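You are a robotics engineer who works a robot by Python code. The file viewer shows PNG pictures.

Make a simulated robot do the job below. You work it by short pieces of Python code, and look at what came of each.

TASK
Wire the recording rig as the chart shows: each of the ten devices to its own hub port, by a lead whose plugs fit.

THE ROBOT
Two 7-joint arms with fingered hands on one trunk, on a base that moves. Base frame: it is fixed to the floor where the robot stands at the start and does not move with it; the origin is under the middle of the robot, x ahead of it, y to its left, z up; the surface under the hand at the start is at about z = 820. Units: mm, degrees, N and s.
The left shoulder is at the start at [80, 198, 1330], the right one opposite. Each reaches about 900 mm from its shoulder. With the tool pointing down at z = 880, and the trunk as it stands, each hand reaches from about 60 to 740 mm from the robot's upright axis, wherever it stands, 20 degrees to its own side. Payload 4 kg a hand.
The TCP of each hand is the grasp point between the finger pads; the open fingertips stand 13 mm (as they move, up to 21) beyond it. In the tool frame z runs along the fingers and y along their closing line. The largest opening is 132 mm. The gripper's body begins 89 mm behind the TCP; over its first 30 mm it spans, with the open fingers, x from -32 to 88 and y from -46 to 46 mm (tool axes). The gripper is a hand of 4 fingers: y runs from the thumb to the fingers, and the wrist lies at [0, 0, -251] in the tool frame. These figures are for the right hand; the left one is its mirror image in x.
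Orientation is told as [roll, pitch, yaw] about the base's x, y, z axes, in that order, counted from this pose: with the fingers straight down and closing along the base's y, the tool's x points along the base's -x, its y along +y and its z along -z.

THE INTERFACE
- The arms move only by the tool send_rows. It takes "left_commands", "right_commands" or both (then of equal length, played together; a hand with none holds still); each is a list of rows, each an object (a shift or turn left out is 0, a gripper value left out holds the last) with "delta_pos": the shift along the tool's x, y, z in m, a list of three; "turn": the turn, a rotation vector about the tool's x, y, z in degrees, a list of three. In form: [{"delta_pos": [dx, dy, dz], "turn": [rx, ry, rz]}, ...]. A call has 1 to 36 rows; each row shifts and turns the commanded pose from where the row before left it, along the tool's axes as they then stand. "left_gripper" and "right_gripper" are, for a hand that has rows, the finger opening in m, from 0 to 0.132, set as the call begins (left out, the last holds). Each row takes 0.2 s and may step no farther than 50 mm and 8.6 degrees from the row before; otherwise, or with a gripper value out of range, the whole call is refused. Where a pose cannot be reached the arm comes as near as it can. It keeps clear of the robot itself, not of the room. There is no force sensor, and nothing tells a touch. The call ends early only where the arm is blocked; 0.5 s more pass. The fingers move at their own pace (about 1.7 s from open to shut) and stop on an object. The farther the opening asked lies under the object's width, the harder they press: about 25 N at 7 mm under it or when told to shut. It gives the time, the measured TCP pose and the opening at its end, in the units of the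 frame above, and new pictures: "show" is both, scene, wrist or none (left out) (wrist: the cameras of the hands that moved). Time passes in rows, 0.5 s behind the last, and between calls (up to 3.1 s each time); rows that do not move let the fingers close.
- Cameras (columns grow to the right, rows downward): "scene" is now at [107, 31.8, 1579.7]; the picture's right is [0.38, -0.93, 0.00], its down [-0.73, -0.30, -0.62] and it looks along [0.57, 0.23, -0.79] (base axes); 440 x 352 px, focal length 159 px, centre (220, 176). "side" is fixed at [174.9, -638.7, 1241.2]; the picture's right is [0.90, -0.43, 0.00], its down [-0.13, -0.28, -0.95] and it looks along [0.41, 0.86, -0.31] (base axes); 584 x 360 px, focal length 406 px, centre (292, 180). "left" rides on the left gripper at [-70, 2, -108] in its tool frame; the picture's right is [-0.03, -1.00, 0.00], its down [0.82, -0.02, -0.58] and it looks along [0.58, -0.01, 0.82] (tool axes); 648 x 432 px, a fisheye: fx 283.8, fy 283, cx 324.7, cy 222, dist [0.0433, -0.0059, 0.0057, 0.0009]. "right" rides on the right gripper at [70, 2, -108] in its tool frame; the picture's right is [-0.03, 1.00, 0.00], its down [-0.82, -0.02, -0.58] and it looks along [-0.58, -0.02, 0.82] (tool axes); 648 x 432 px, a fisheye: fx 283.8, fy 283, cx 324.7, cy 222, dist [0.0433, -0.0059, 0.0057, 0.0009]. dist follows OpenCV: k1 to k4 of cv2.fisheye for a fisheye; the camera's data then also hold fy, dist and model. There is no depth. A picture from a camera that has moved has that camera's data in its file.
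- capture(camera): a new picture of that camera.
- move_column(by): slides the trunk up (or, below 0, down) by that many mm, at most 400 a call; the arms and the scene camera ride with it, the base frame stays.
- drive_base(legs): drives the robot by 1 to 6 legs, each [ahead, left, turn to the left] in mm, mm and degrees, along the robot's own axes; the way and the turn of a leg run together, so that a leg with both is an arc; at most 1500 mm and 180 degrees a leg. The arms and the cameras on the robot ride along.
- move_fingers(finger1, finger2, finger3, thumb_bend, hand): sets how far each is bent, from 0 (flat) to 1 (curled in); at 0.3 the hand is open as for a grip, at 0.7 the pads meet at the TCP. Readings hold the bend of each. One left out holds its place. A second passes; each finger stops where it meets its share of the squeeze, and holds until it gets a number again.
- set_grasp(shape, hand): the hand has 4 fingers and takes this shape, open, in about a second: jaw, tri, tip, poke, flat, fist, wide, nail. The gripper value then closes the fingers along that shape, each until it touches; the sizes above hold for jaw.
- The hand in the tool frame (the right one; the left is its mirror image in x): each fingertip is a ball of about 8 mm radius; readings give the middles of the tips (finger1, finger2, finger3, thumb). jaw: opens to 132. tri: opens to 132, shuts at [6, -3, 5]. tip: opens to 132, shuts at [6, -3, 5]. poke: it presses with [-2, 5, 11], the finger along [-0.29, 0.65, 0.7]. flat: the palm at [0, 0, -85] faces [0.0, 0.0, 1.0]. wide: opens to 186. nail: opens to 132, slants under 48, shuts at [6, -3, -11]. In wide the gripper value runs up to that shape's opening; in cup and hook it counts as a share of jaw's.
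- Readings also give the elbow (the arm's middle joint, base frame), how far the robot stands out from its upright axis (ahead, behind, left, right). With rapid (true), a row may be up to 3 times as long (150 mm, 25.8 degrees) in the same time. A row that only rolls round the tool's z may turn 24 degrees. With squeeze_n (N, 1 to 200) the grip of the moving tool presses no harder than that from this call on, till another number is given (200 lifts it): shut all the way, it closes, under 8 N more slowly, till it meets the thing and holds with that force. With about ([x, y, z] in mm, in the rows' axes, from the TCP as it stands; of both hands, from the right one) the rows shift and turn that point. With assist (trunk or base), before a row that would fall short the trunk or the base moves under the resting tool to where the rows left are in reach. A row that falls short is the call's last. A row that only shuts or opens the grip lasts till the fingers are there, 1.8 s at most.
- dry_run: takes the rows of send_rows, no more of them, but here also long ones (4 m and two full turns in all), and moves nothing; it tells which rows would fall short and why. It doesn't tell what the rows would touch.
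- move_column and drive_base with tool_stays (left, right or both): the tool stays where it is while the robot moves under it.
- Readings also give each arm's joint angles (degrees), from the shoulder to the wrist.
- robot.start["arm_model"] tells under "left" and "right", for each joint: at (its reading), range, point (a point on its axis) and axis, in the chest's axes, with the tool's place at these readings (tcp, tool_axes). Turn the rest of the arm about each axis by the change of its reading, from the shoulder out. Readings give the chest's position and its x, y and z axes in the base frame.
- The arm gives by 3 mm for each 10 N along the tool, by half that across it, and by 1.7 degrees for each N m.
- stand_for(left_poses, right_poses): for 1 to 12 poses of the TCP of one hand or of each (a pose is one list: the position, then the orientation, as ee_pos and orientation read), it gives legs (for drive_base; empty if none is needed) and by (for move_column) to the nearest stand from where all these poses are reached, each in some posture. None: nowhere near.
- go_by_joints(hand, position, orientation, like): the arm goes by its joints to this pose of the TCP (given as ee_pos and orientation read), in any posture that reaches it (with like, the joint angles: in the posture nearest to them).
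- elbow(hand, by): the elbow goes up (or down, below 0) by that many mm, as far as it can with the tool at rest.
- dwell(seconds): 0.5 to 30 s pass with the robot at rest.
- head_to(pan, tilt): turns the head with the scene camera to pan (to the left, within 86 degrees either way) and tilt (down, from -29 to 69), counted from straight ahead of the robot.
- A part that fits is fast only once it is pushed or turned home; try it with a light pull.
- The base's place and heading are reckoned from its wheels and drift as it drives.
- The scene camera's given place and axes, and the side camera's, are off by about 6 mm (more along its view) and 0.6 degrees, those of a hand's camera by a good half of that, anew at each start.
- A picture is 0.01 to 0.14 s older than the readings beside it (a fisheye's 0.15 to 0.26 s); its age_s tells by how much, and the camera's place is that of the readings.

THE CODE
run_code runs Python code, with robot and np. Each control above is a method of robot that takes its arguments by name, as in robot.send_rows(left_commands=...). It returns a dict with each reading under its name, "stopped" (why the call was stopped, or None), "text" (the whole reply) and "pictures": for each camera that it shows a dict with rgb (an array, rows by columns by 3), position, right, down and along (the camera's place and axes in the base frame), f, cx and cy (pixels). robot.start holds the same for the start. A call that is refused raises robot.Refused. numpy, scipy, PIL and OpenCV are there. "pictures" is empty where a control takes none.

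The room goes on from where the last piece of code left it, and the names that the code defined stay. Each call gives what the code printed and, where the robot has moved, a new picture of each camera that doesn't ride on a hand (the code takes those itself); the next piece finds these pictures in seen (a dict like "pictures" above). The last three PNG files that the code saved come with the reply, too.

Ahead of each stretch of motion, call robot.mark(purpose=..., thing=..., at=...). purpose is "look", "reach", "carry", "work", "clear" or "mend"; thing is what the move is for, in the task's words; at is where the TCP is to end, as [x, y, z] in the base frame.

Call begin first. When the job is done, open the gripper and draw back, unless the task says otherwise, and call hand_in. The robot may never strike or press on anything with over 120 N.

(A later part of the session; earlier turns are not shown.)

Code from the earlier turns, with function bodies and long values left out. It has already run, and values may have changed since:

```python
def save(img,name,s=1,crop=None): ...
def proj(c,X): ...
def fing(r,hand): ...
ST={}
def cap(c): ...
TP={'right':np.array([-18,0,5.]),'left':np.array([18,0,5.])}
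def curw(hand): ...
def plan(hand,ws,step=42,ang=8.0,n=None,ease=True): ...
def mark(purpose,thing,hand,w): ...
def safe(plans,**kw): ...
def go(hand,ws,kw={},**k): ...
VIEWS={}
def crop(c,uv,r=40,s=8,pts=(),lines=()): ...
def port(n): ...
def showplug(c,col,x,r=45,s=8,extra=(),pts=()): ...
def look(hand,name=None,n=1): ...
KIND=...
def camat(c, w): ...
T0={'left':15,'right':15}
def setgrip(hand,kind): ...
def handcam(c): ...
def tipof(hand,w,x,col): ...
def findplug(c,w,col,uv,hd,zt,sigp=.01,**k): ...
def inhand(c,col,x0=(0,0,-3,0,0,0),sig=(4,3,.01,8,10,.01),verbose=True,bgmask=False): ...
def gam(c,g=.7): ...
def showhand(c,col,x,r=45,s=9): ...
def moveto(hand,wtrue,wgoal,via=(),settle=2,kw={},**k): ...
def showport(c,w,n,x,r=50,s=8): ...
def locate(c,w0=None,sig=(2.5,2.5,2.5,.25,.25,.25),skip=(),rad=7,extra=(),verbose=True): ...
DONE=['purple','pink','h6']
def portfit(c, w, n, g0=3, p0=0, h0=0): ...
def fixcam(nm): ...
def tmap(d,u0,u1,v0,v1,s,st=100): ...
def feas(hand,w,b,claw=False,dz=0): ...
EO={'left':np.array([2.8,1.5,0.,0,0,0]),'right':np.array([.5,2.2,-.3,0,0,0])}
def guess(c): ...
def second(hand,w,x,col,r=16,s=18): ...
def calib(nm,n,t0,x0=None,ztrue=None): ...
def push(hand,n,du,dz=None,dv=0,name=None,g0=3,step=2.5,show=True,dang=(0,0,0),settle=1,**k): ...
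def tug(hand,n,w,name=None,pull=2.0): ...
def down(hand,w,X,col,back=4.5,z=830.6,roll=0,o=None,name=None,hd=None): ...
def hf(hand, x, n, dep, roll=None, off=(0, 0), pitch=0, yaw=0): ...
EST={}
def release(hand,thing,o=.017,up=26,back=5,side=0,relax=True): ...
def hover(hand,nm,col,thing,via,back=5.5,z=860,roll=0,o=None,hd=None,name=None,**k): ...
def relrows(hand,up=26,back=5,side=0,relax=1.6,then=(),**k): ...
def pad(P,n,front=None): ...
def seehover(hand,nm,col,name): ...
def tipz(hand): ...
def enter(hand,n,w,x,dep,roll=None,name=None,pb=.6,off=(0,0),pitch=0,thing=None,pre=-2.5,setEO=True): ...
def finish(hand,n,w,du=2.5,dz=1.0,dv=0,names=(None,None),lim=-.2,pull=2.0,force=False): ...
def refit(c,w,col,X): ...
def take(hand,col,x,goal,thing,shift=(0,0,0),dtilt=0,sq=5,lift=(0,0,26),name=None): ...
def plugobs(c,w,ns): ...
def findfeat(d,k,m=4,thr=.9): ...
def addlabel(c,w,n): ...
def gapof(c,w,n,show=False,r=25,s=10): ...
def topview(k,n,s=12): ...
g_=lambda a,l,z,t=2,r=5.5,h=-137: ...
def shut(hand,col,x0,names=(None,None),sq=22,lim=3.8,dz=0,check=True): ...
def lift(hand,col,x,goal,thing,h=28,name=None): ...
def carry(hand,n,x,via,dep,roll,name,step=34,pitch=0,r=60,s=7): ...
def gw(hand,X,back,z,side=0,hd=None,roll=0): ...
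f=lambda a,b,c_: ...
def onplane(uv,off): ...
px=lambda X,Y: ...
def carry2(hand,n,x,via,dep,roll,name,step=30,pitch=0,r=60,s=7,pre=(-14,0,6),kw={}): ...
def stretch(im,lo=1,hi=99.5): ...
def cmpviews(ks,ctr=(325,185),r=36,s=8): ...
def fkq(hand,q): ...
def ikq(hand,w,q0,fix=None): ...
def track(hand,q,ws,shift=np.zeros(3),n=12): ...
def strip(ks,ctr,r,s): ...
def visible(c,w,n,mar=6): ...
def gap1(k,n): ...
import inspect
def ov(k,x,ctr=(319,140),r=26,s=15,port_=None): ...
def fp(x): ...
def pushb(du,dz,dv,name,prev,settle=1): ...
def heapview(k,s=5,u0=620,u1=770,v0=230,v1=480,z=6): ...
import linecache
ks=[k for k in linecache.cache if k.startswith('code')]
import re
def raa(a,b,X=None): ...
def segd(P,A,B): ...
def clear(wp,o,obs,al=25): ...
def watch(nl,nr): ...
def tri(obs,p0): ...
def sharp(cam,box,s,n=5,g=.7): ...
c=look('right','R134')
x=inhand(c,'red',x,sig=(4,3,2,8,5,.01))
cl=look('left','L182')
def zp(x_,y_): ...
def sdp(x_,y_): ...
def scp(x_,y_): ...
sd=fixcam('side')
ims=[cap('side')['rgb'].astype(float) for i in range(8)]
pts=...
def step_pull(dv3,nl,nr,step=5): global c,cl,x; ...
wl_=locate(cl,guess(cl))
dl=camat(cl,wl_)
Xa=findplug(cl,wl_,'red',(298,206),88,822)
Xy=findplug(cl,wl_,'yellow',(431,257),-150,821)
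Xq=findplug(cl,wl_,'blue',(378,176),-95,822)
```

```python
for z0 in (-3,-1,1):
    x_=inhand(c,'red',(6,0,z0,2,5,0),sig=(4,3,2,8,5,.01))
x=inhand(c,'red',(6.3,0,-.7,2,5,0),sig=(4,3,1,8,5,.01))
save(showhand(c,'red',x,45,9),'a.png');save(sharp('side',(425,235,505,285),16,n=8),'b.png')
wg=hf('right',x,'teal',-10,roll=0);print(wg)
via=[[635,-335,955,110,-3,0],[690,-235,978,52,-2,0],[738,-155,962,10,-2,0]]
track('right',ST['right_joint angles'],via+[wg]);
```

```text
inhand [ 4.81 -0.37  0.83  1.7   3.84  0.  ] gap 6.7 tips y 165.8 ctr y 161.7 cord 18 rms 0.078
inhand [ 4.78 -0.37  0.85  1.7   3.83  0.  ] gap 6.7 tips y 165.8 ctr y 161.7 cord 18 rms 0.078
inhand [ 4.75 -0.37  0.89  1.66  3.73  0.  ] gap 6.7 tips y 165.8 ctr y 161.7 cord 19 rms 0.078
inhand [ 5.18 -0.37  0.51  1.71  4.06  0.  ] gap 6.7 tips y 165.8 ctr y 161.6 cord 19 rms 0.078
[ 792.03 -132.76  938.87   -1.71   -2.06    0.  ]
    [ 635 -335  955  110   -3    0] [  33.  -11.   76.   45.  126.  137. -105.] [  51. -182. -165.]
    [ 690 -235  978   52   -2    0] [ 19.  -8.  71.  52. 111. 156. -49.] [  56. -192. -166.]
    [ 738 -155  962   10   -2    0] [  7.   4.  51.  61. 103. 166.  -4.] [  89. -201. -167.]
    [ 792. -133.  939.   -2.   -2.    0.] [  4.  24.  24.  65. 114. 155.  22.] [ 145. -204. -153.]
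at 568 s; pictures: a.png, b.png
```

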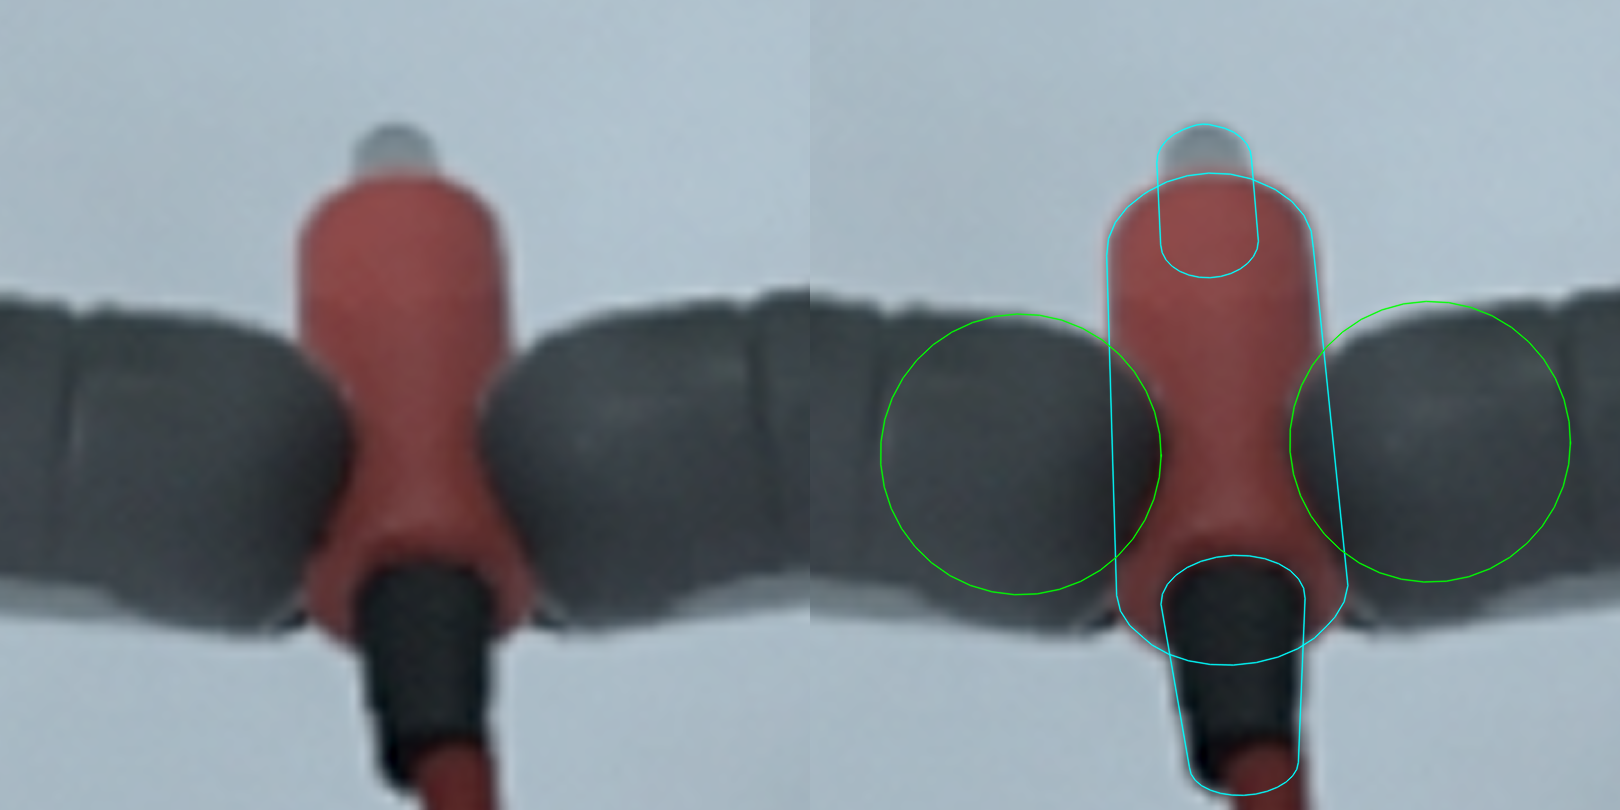

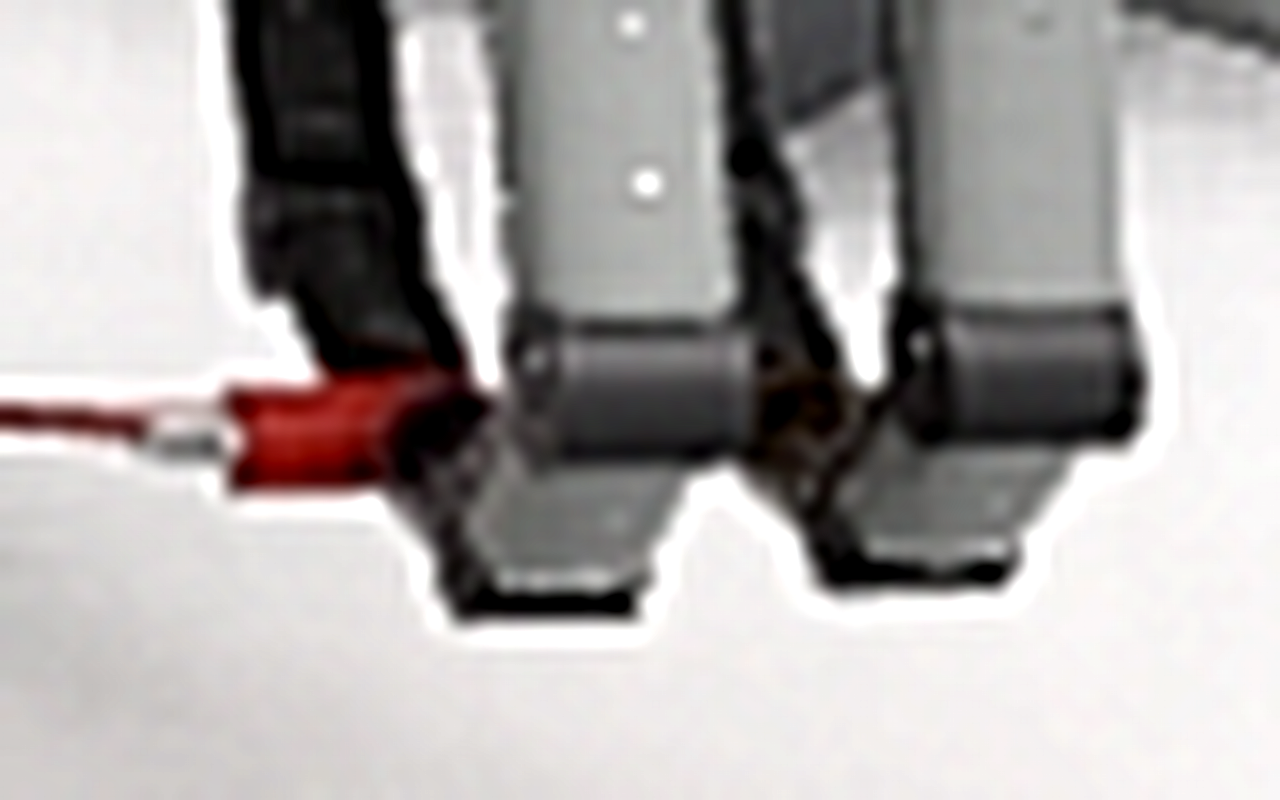

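```python
import io,contextlib
for k,v in VIEWS.items():
    if 'w' not in v or 'tips' not in v: continue
    w_=v['w']
    for n in ['purple','h1','pink','h7','h3','grey']:
        p=port(n)
        if abs(w_[1]-p[1])<8 and abs(w_[2]-p[2])<12 and w_[0]>800:
            hand=v['hand'];sv=(TP[hand].copy(),T0[hand]);nail=v['tips'][1][2]<-5
            gapt=v['tips'][1][1]-v['tips'][2][1]
            if not nail: continue
            try:
                with contextlib.redirect_stdout(io.StringIO()):
                    x_=inhand(v,KIND[n],(6,0,-2,0,T0[hand]-w_[4],0),sig=(4,3,3,8,8,.01))
                print(k,n,hand,'nail' if nail else 'claw',round(gapt,1),x_.round(1),'tip-port',(tipof(hand,w_,x_,KIND[n])-p).round(1))
            except Exception as ex: print(k,ex)
for k in ['R128','R129','R135']:
    v=VIEWS[k];d=handcam(v);print(k,proj(d,d['T']).round(1),np.round(v.get('x')[6:],1) if v.get('x') is not None else None,v.get('RF'))
```

```text
L34 purple left nail 20.8 [ 3.2  0.4 -2.2  0.7  5.8  0. ] tip-port [3.5 0.6 0.1]
L35 purple left nail 20.8 [ 2.8  0.3 -1.9  0.2  6.7 -0. ] tip-port [9.1 0.3 0.3]
L36 purple left nail 37.6 [ 0.   1.7 -2.2  0.4  7.3  0. ] tip-port [9.4 0.5 0.4]
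R36 pink right nail 21.1 [13.8 -1.3 -5.4 -0.4  6.   0. ] tip-port [20.  -0.1 -4.7]
R42 h7 right nail 21.5 [ 1.7  0.  -6.1 -0.2 -4.6 -0. ] tip-port [ 7.4 -0.1  0. ]
R43 h7 right nail 22.8 [-0.   0.  -4.9 -0.  -3.8 -0. ] tip-port [ 9.  -0.2  0.3]
R44 h7 right nail 22.2 [-2.4 -0.4 -2.3  0.3 -5.5  0. ] tip-port [13.2 -0.1  1. ]
R45 h7 right nail 22.1 [-2.3 -0.4 -2.3  0.1 -5.6  0. ] tip-port [13.3 -0.1  0.8]
R46 h7 right nail 22.1 [-2.  -0.6 -2.5 -0.1 -6.8 -0. ] tip-port [13.6 -0.3  0.7]
L85 h1 left nail 20.6 [ 7.1 -1.  -2.2 -2.3 -5.8  0. ] tip-port [ 2.4 -0.2 -0.4]
L86 h1 left nail 20.6 [ 5.8 -1.  -1.4 -2.6 -6.1  0. ] tip-port [ 8.7 -0.2  0.1]
L87 h1 left nail 20.6 [ 5.7 -1.1 -1.1 -2.5 -6.6  0. ] tip-port [ 8.4 -0.2  0.2]
R68 h3 right nail 23.6 [ 6.2 -0.1 -5.2 -0.8 -2.8  0. ] tip-port [12.1 -0.3  1.1]
R69 h3 right nail 23.6 [ 5.3 -0.2 -5.4 -0.8 -4.4 -0. ] tip-port [12.9 -0.4  1. ]
R70 h3 right nail 23.1 [ 5.5  0.1 -5.6 -0.3 -4.7 -0. ] tip-port [13.1 -0.2  1.1]
L112 grey left nail 21.6 [ 6.5 -1.5 -2.  -0.6  1.6  0. ] tip-port [14.1  0.   0.5]
L113 grey left nail 21.6 [ 6.8 -1.5 -2.  -0.5  2.7  0. ] tip-port [14.2  0.   0.8]
R128 [[279.6 168.9]
 [357.1 168.4]] [278.7 169.  356.1 168.4   0.2] 15.599619011072502
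R129 [[294.6 169.4]
 [342.  167.1]] [296.4 166.  293.7 171.7   3.6] 15.599619011072502
R135 [[294.6 169.4]
 [342.  167.1]] [296.4 166.5 341.9 165.1  19. ] 15.599619011072502
at 568 s; pictures: none, as the robot has not moved
```

```python
for k in ['R44','R68','R135']:
    v=VIEWS[k];d=handcam(v);print(k,proj(d,d['T']).round(1).tolist(),np.round(v.get('x')[6:],1),d['T'].round(1).tolist())
save(cmpviews(['R44','R68','R135'],(319,165),32,8),'a.png')
```

```text
R44 [[294.5, 168.8], [342.1, 170.8]] [294.9 168.4 341.9 168.6   1.6] [[0.1, 10.9, 1.1], [0.1, -11.3, -0.9]]
R68 [[290.4, 171.1], [340.7, 169.7]] [295.3 170.8 340.6 170.2   3.9] [[-0.1, 12.9, -0.2], [1.0, -10.7, -1.1]]
R135 [[294.6, 169.4], [342.0, 167.1]] [296.4 166.5 341.9 165.1  19. ] [[0.1, 10.9, 0.7], [0.6, -11.2, 1.1]]
at 568 s; pictures: a.png
```

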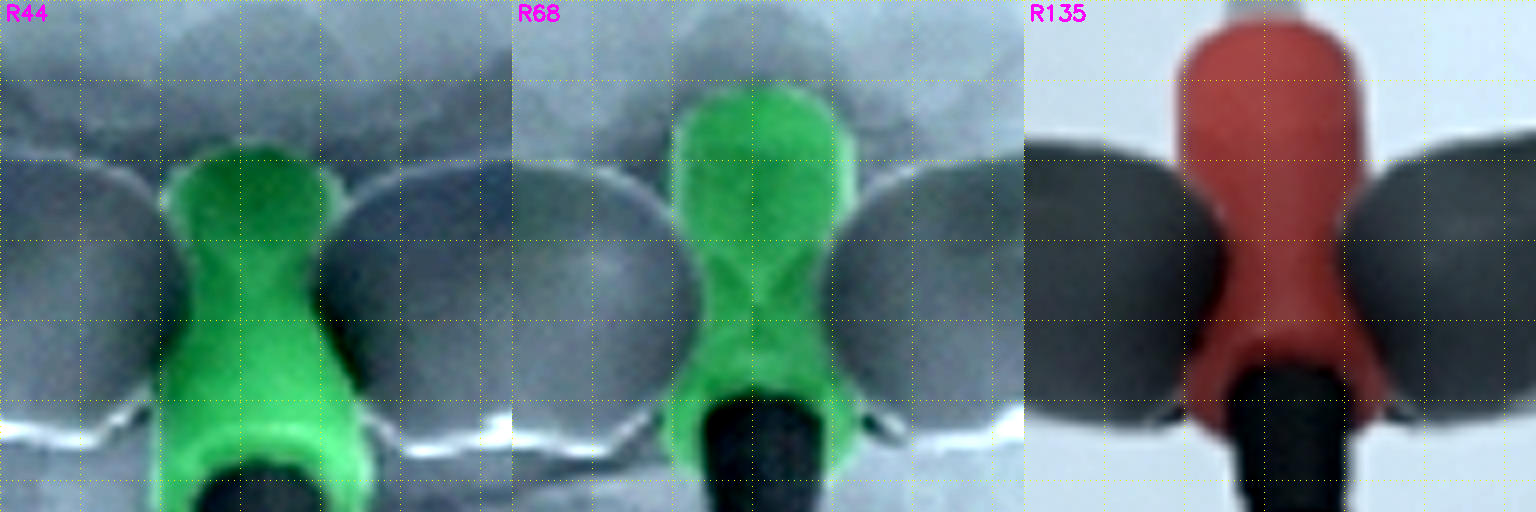

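```python
RB=np.array([1.3,0,-1.4,0,0,0]);x=np.array([4.8,-.37,.85,1.7,3.8,0]);xt=x+RB
wg=hf('right',xt,'teal',-9,roll=0);mark('carry','red lead to the teal tracker','right',wg);eo=np.r_[EO['right'][:3],0,0,0]
PR=plan('right',via+[wg-eo+[-14,0,6,0,0,0],wg-eo],step=30)
PLf=plan('left',[[655,345,970,-75,3,0]],step=25)
n=max(len(PR),len(PLf));safe({'right':pad(PR,n),'left':pad(PLf,n)},settle=2,left_gripper=.021)
c=look('right','R136');w=locate(c,guess(c))
x=inhand(c,'red',x,sig=(4,3,2,8,5,.01));xt=x+RB;print('tip',tipof('right',w,xt,'red')-port('teal'))
save(showport(c,w,'teal',xt,60,7),'a.png');save(gam(c)['rgb'],'b.png',1.5)
```

```text
right t 573.5 w [ 790.12 -134.84  939.23   -1.67   -1.8     0.3 ] err [ 1.05  2.65 -1.46  0.02  0.    0.3 ] q [  4  22  24  68 113 156  21]
left t 573.5 w [654.83 345.43 971.29 -75.07   3.2   -0.2 ] err [-0.17  0.43  1.29 -0.07  0.2  -0.2 ] q [ 12 -27  85  55 124 148 -56]
loc [ 792.71 -130.42  939.06   -1.57   -1.93    0.27] +- [0.41 0.12 0.35] vs read [-0.21  1.11 -0.28] teal:0.1 orange:0.1 d6:0.2 d7:0.1 d8:0.2 d9:0.2 tteal:0.2
inhand [ 5.83 -0.52 -0.45  1.44  3.12  0.  ] gap 6.7 tips y 166.0 ctr y 162.2 cord 16 rms 0.068
tip [-7.55  2.11 -2.59]
at 574 s; pictures: scene, side, a.png, b.png
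```

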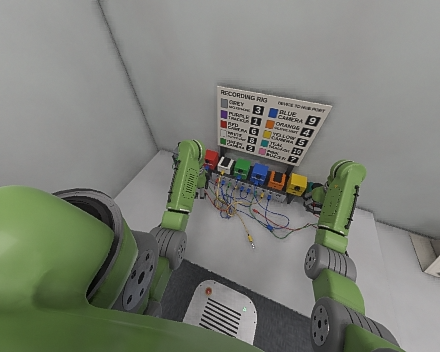

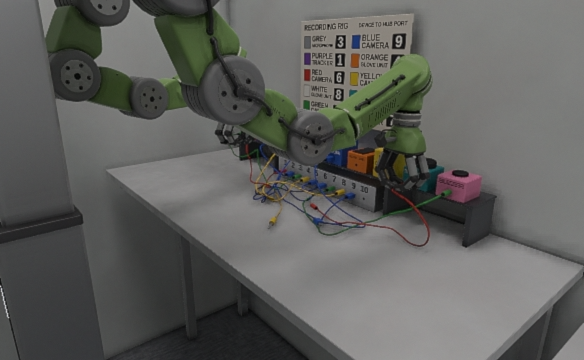

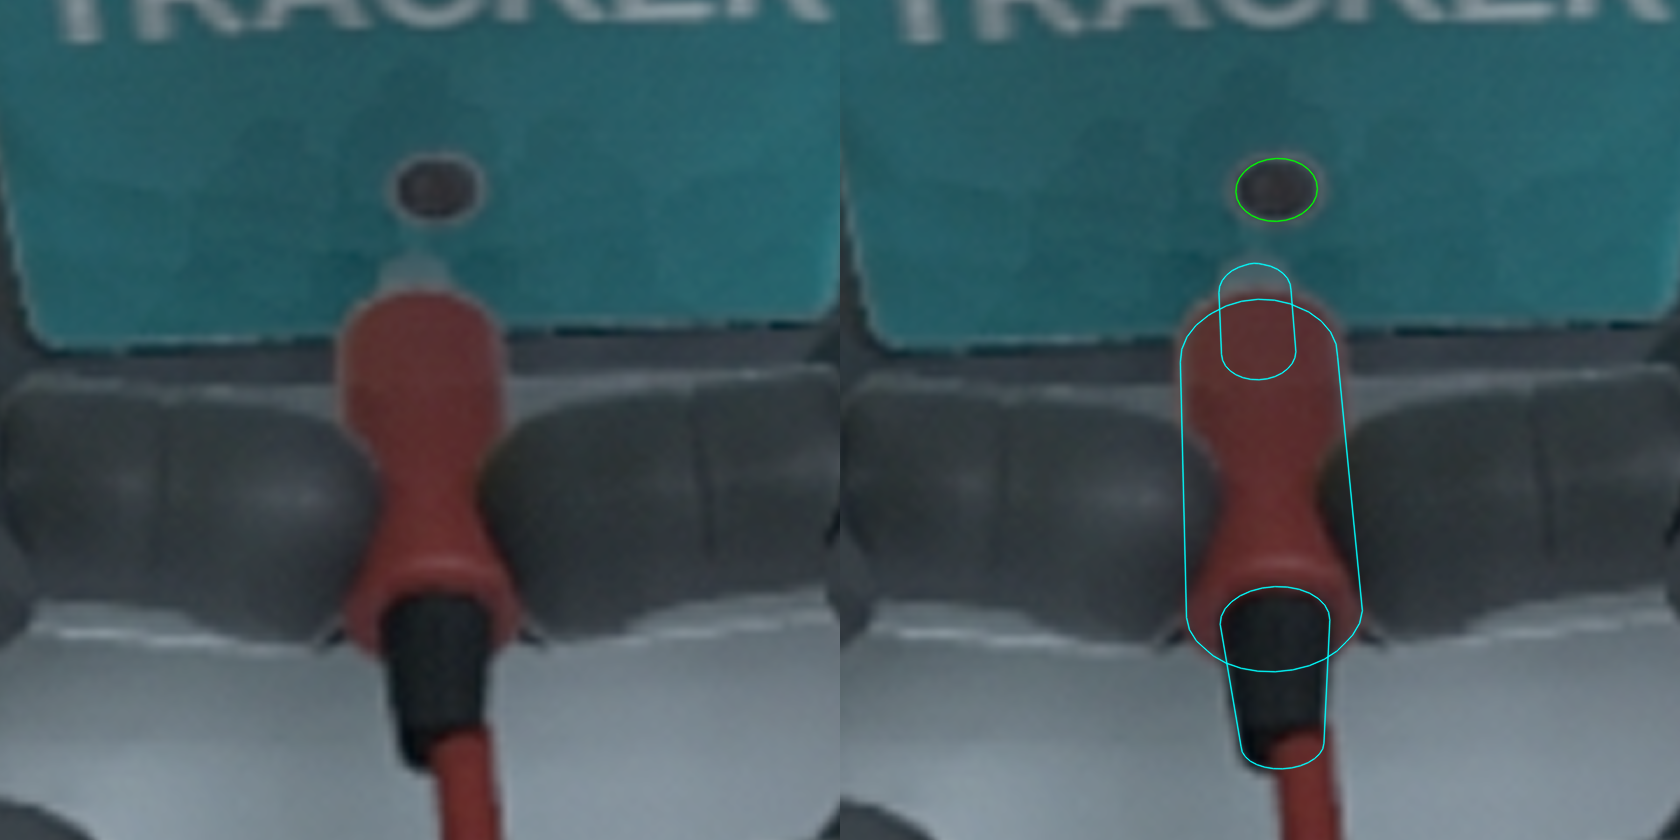

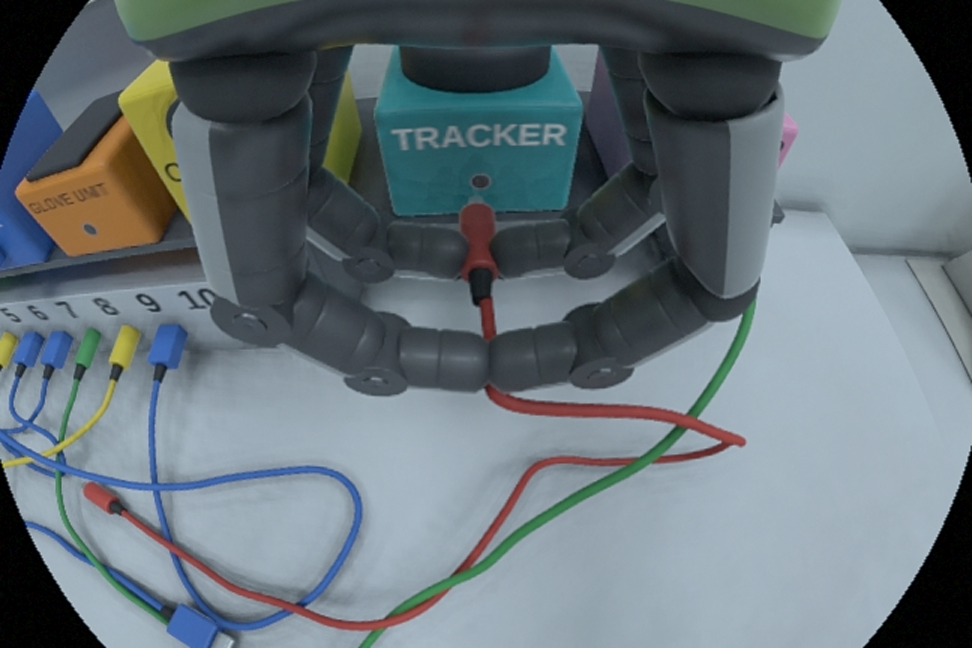

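```python
xt=np.array([6.0,-.45,-.55,1.55,3.6,0]);print('tip',tipof('right',w,xt,'red')-port('teal'))
addlabel(c,w,'teal')
wg=hf('right',xt,'teal',-1.5,roll=0);print(wg-w)
moveto('right',w,wg,step=3.5,ang=2,settle=2)
c=look('right','R137');w=locate(c,guess(c),skip=['teal']);print('tip',tipof('right',w,xt,'red')-port('teal'))
save(showport(c,w,'teal',xt,45,9),'a.png')
```

```text
tip [-8.58  2.24 -1.03]
[ 7.07 -2.25  0.88  0.02  0.33 -0.27]
right t 574.8 w [ 795.89 -138.92  939.93   -1.56   -1.8    -0.1 ] err [-0.24  0.83 -1.64  0.11 -0.33  0.17] q [  5  24  22  67 115 154  22]
loc [ 799.98 -134.59  938.95   -1.52   -1.74   -0.14] +- [0.41 0.11 0.29] vs read [ 0.3  -0.24 -0.85] h10:0.1 orange:0.1 d7:0.2 d8:0.2 d9:0.3 ttealL:0.1 ttealR:0.0
tip [-1.3  -1.91 -1.05]
at 575 s; pictures: scene, side, a.png
```

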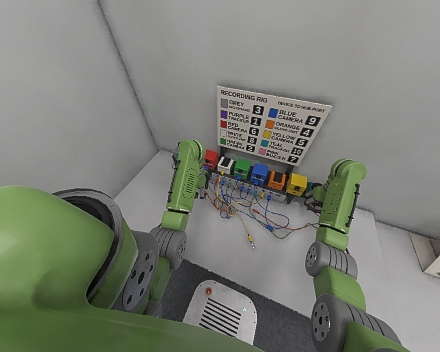

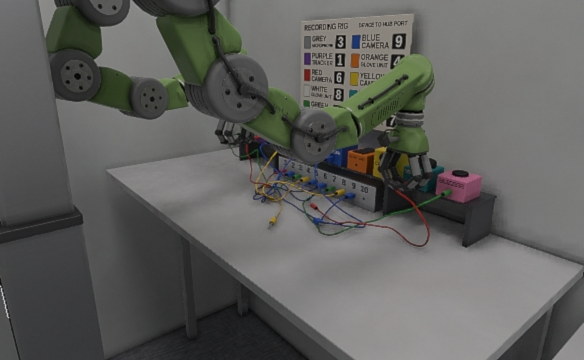

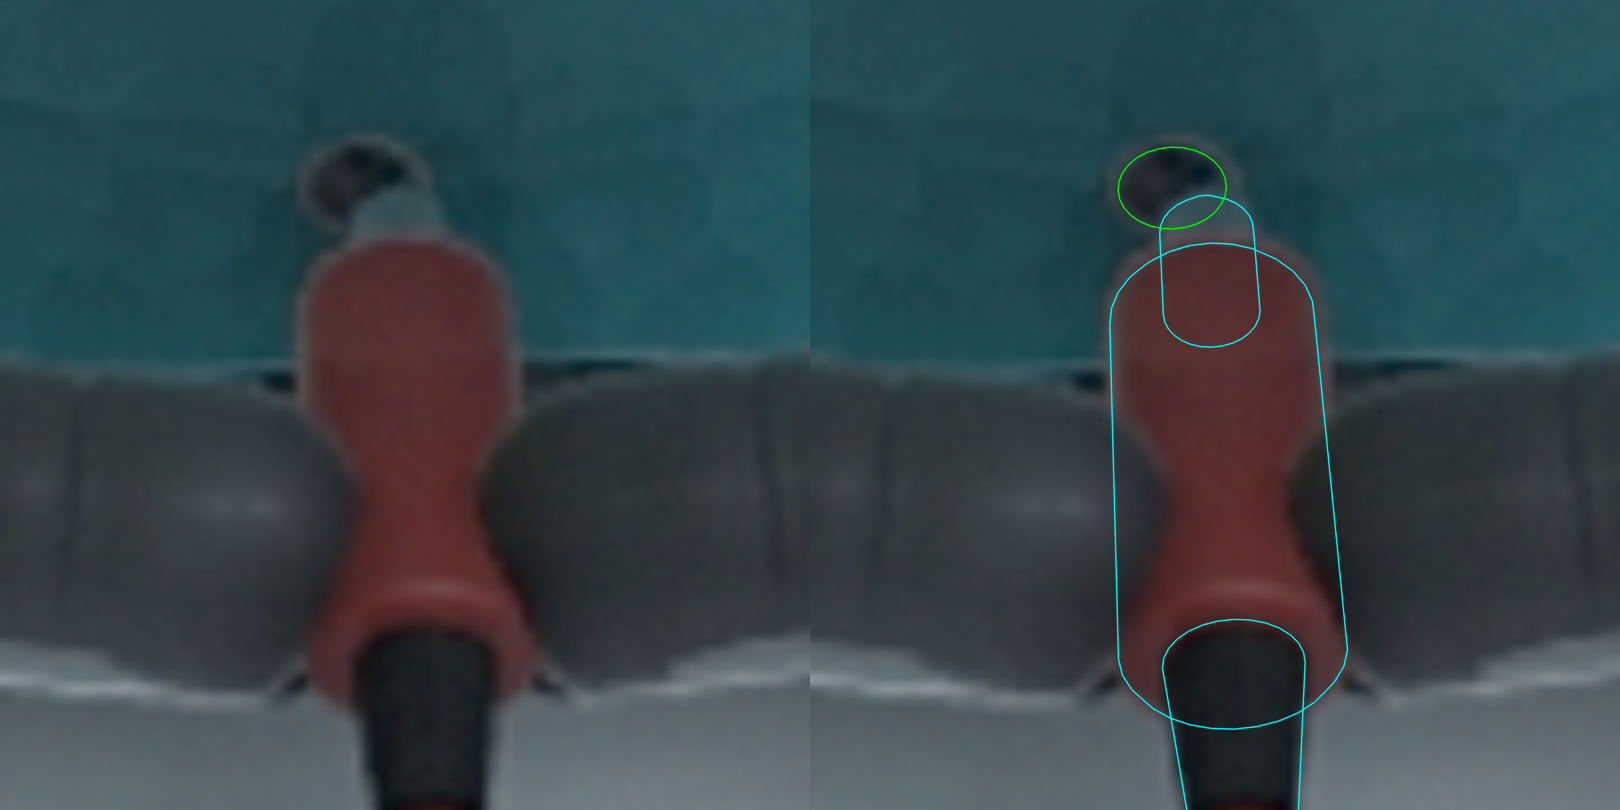

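```python
EO['right'][:3]=(w-curw('right'))[:3];print(EO['right'])
mark('work','red lead into the teal tracker','right',w+[10,1.9,1,0,0,0])
w0=curw('right')
go('right',[w0+[.2,1.7,1.0,0,0,0],w0+[1.2,1.7,1.1,0,0,0],w0+[7,1.7,1.3,0,0,0]],step=2,kw=dict(settle=1))
c=look('right','R138');w=locate(c,guess(c),skip=['teal']);print('tip',tipof('right',w,xt,'red')-port('teal'),'give',(w-curw('right')-EO['right'])[:3])
X=portfit(c,w,'teal',3)
save(showport(c,w,'teal',xt,45,9),'a.png')
```

```text
[ 3.85  5.16 -2.62  0.    0.    0.  ]
right t 576.3 w [ 802.77 -135.53  941.66   -1.56   -1.7    -0.2 ] err [-0.37  2.52 -1.21  0.11 -0.23  0.07] q [  4  26  21  66 116 153  23]
loc [ 805.35 -132.82  940.16   -1.46   -1.83   -0.15] +- [0.39 0.11 0.29] vs read [-1.81 -0.81  0.9 ] h10:0.1 orange:0.1 ttealL:0.0 ttealR:0.0 d7:0.2 d8:0.2 d9:0.3
tip [ 4.06 -0.11  0.11] give [-1.63  0.07 -0.09]
teal gap 6.0 off [ 0.06 -0.04] yaw,pitch,roll [-0.3 -2.2  0. ]
at 576 s; pictures: scene, side, a.png
```

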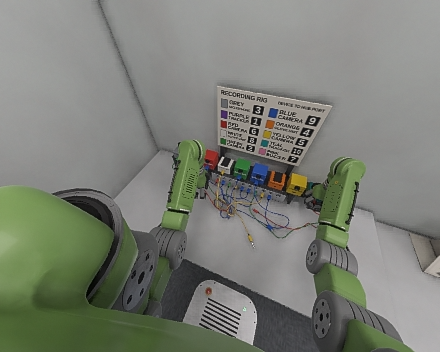

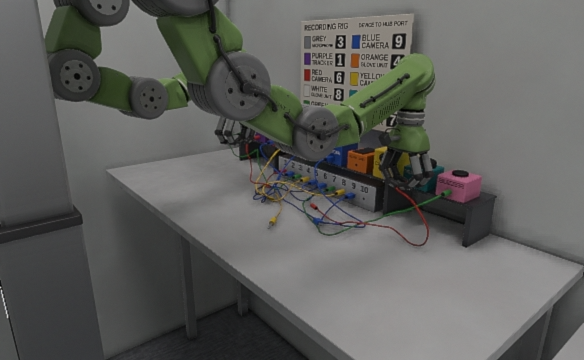

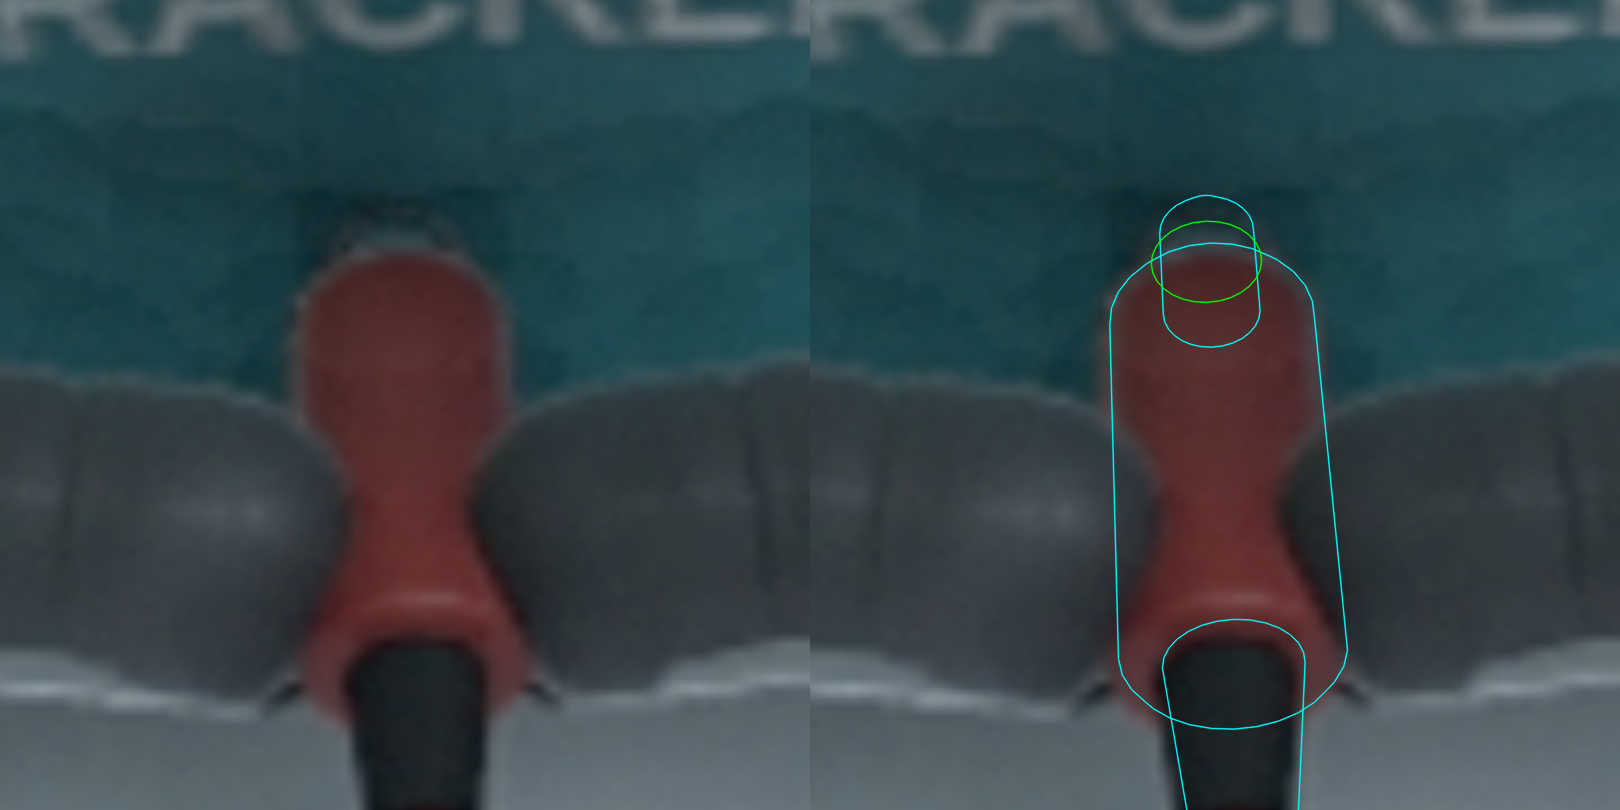

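```python
c,w,X=push('right','teal',7,dz=1.2,dv=0,name='R139',g0=0)
save(cmpviews(['R138','R139'],(319,165),40,9),'b.png')
```

```text
right t 577.6 w [ 808.91 -136.51  941.06   -1.56   -1.7    -0.2 ] err [-1.22  1.54 -3.01  0.11 -0.23  0.07] q [  4  28  19  64 117 151  25]
teal gap 0.1 off [ 0.09 -0.02] yaw,pitch,roll [-0.5 -2.4  0. ]
w [ 811.61 -132.66  940.47   -1.56   -1.9    -0.14] give [-2.4  0.2 -1. ] ['h10', 'orange', 'd7', 'd8', 'd9', 'd10', 'ttealL', 'ttealR'] [  9.8 -10. ]
at 578 s; pictures: scene, side, a.png, b.png
```

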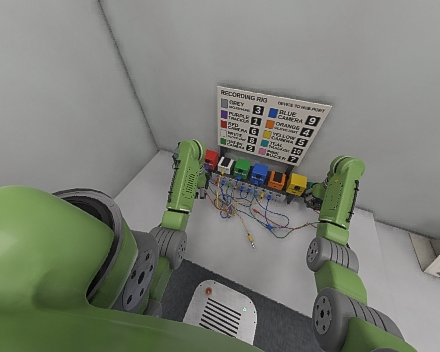

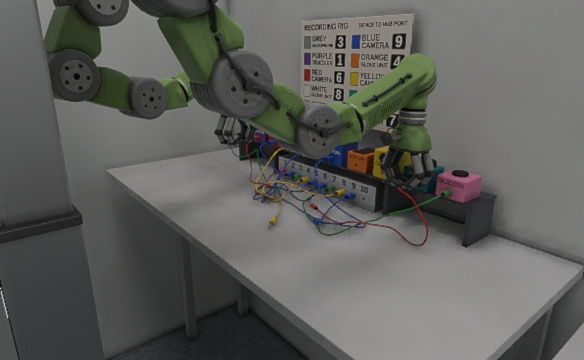

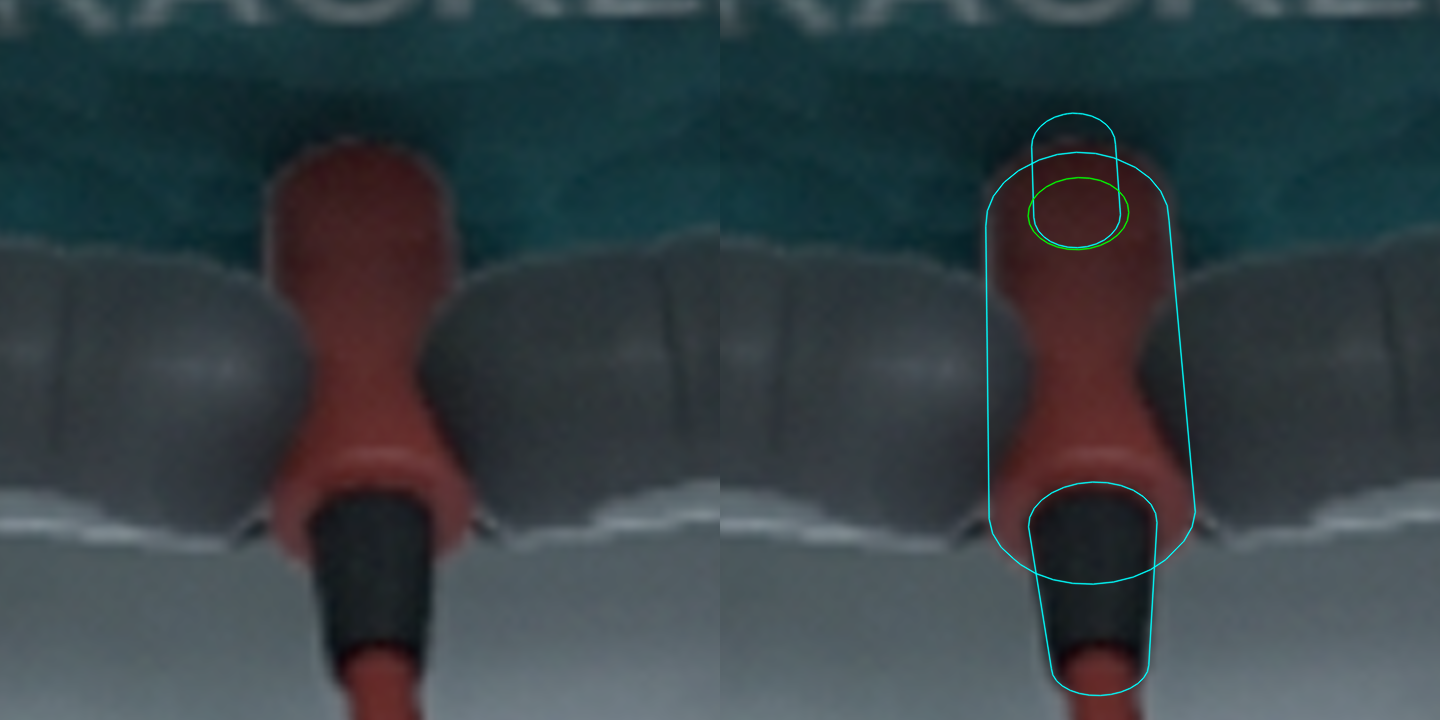

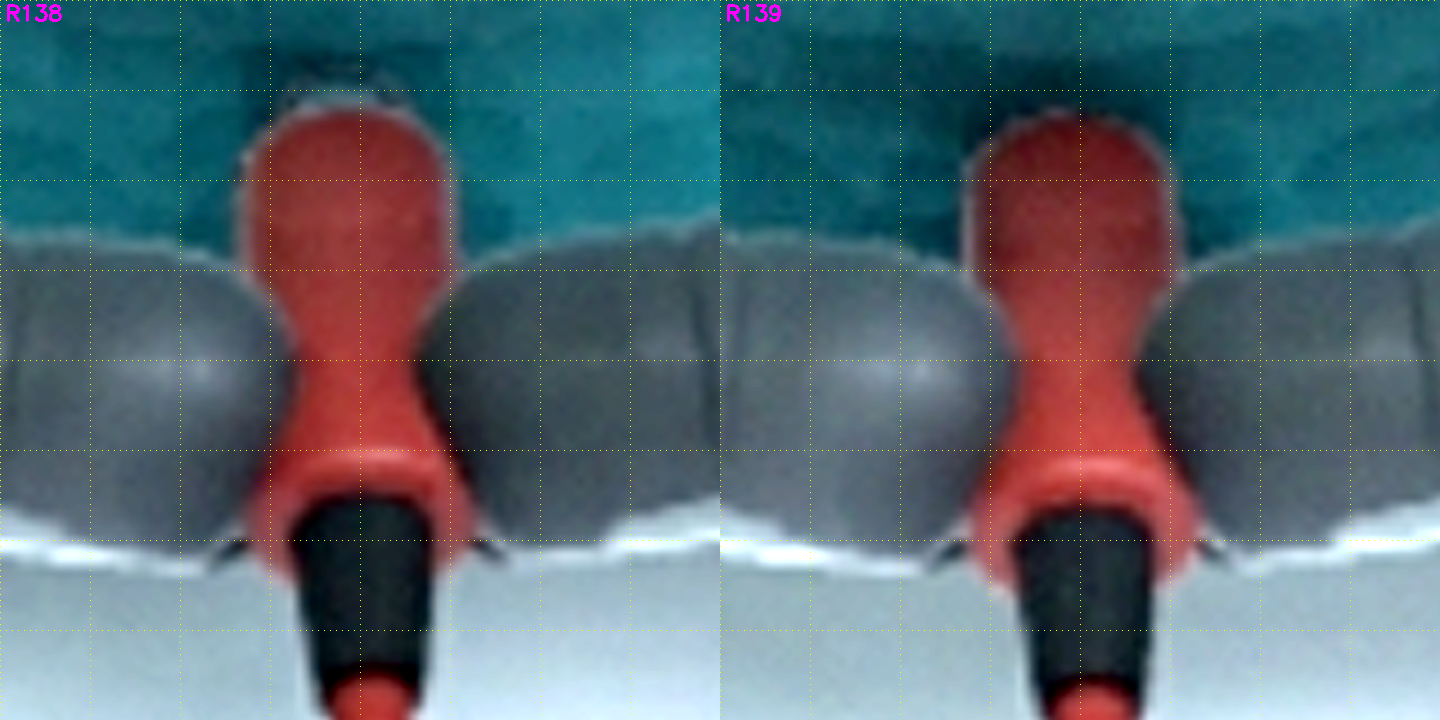

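```python
c,w,X=finish('right','teal',w,du=2.5,dz=.7,names=('R140','R141'),pull=2.6)
save(cmpviews([k for k in ['R139','R140','R141'] if k in VIEWS],(319,165),36,8),'b.png')
```

```text
right t 578.6 w [ 809.24 -136.48  941.03   -1.56   -1.8    -0.2 ] err [-3.39  1.56 -3.74  0.12 -0.33  0.07] q [  4  29  19  64 118 151  25]
teal gap 0.1 off [-0.03 -0.01] yaw,pitch,roll [-0.6 -2.4 -0. ]
w [ 811.83 -132.58  940.62   -1.54   -1.9    -0.12] give [-4.7  0.3 -1.5] ['h10', 'orange', 'd7', 'd8', 'd9', 'd10', 'ttealL', 'ttealR'] [  9.8 -10. ]
advanced [0.22 0.08 0.15]
right t 579.4 w [ 808.61 -136.75  941.12   -1.56   -1.5    -0.2 ] err [ 3.23  1.3  -1.07  0.11 -0.03  0.07] q [  4  27  20  65 116 152  24]
teal gap 0.1 off [-0.06 -0.02] yaw,pitch,roll [-0.2 -2.3  0. ]
tug: hand moved [-0.41 -0.35  0.03] give [ 2.2 -0.   1.1]
at 580 s; pictures: scene, side, a.png, b.png
```

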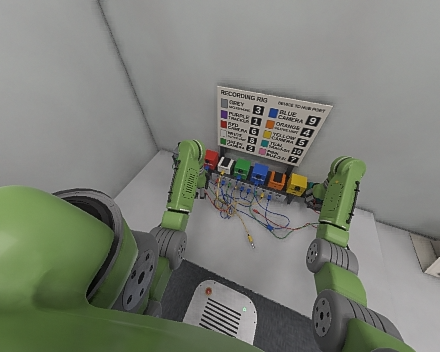

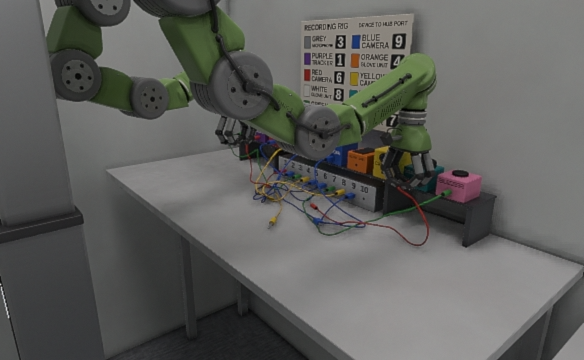

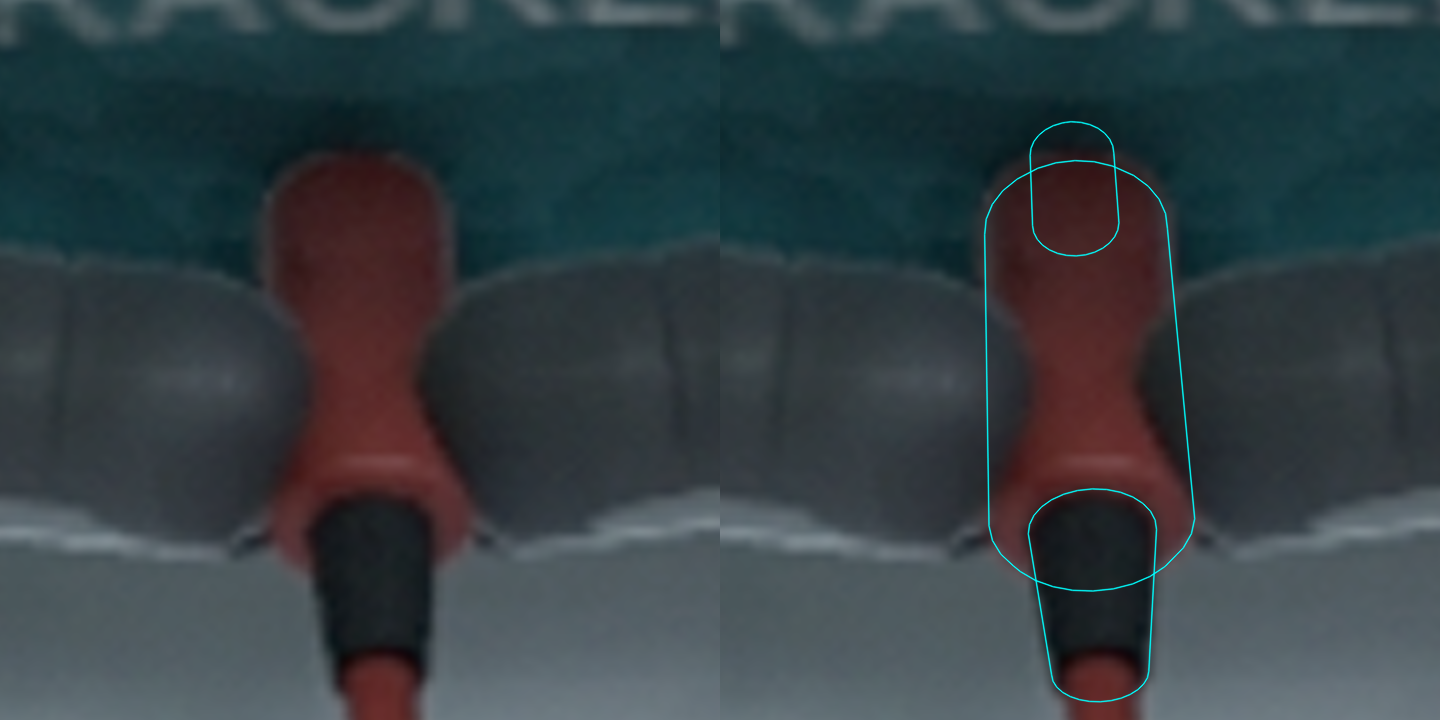

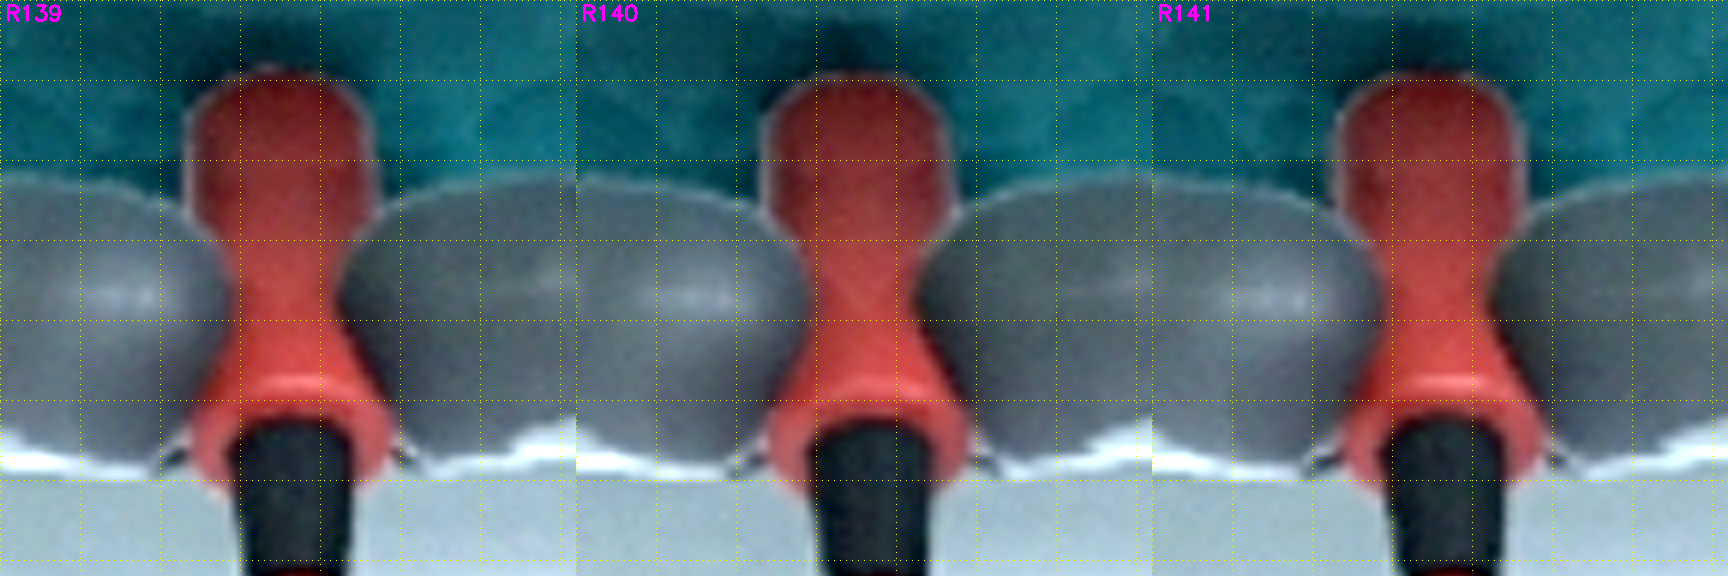

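```python
DONE.add('teal') if isinstance(DONE,set) else DONE.append('teal')
Xa=findplug(c,w,'red',EST['RAa'][:3],81,822);print(Xa[:2]-EST['RAa'][:2])
eo=np.r_[3.5,4.5,-1.5,0,0,0]
gh=gw('right',Xa,7,905);gh[4]=4;gh[0]-=6
mark('clear','red lead in the teal tracker','right',[770,-125,972,5,0,0])
P=relrows('right',up=22,back=8,relax=2.2,then=[[765,-110,975,10,1,0],[715,10,962,55,3,0],gh-eo+[-3,-10,22,-4,0,0],gh-eo],step=30)
track('right',ST['right_joint angles'],[[715,10,962,55,3,0],gh])
safe({'right':P[:7]},right_gripper=.019,settle=0)
mark('reach','red lead for hub port 10','right',gh)
safe({'right':P[7:]},settle=2)
c=look('right','R142');w=locate(c,guess(c))
Xa=findplug(c,w,'red',Xa[:3],Xa[3],822);Xa2=refit(c,w,'red',Xa)
save(gam(c)['rgb'],'a.png',2);save(showplug(gam(camat(c,w)),'red',Xa,60,6),'b.png')
```

```text
plug [722.73 103.3  827.8   77.22  -0.    -0.  ] +- [0.06 0.12 0.01 0.28 0.01 0.01] rms 0.188
[4.28 4.33]
    [715  10 962  55   3   0] [-11.  -1.  50.  70. 112. 160. -23.] [  74. -200. -168.]
    [715.  96. 905.  77.   4.   0.] [-20.   9.  32.  70. 129. 140. -20.] [ 102. -190. -166.]
right t 581.6 w [ 780.37 -123.78  973.      3.74   -0.     -0.1 ] err [ 1.09  0.98 -0.   -0.07  0.1   0.01] q [  3  16  38  65 106 164   9]
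right t 584.2 w [713.48  95.53 906.2   77.14   3.9    0.  ] err [ 1.79  3.56 -0.3  -0.09 -0.1   0.  ] q [-20   8  34  70 129 141 -20]
loc [714.18  99.81 905.34  77.44   3.83   0.1 ] +- [0.27 0.19 0.31] vs read [-2.6   0.92  1.62] h10:0.1 orange:0.1 d9:0.3 d10:0.3 d3:0.2
plug [724.21 102.95 827.8   73.21  -0.     0.  ] +- [0.04 0.06 0.01 0.17 0.01 0.01] rms 0.088
plug [725.25 106.16 822.11  73.3   -0.     0.  ] +- [0.11 0.34 0.6  0.19 0.01 0.01] rms 0.077
at 584 s; pictures: scene, side, a.png, b.png
```

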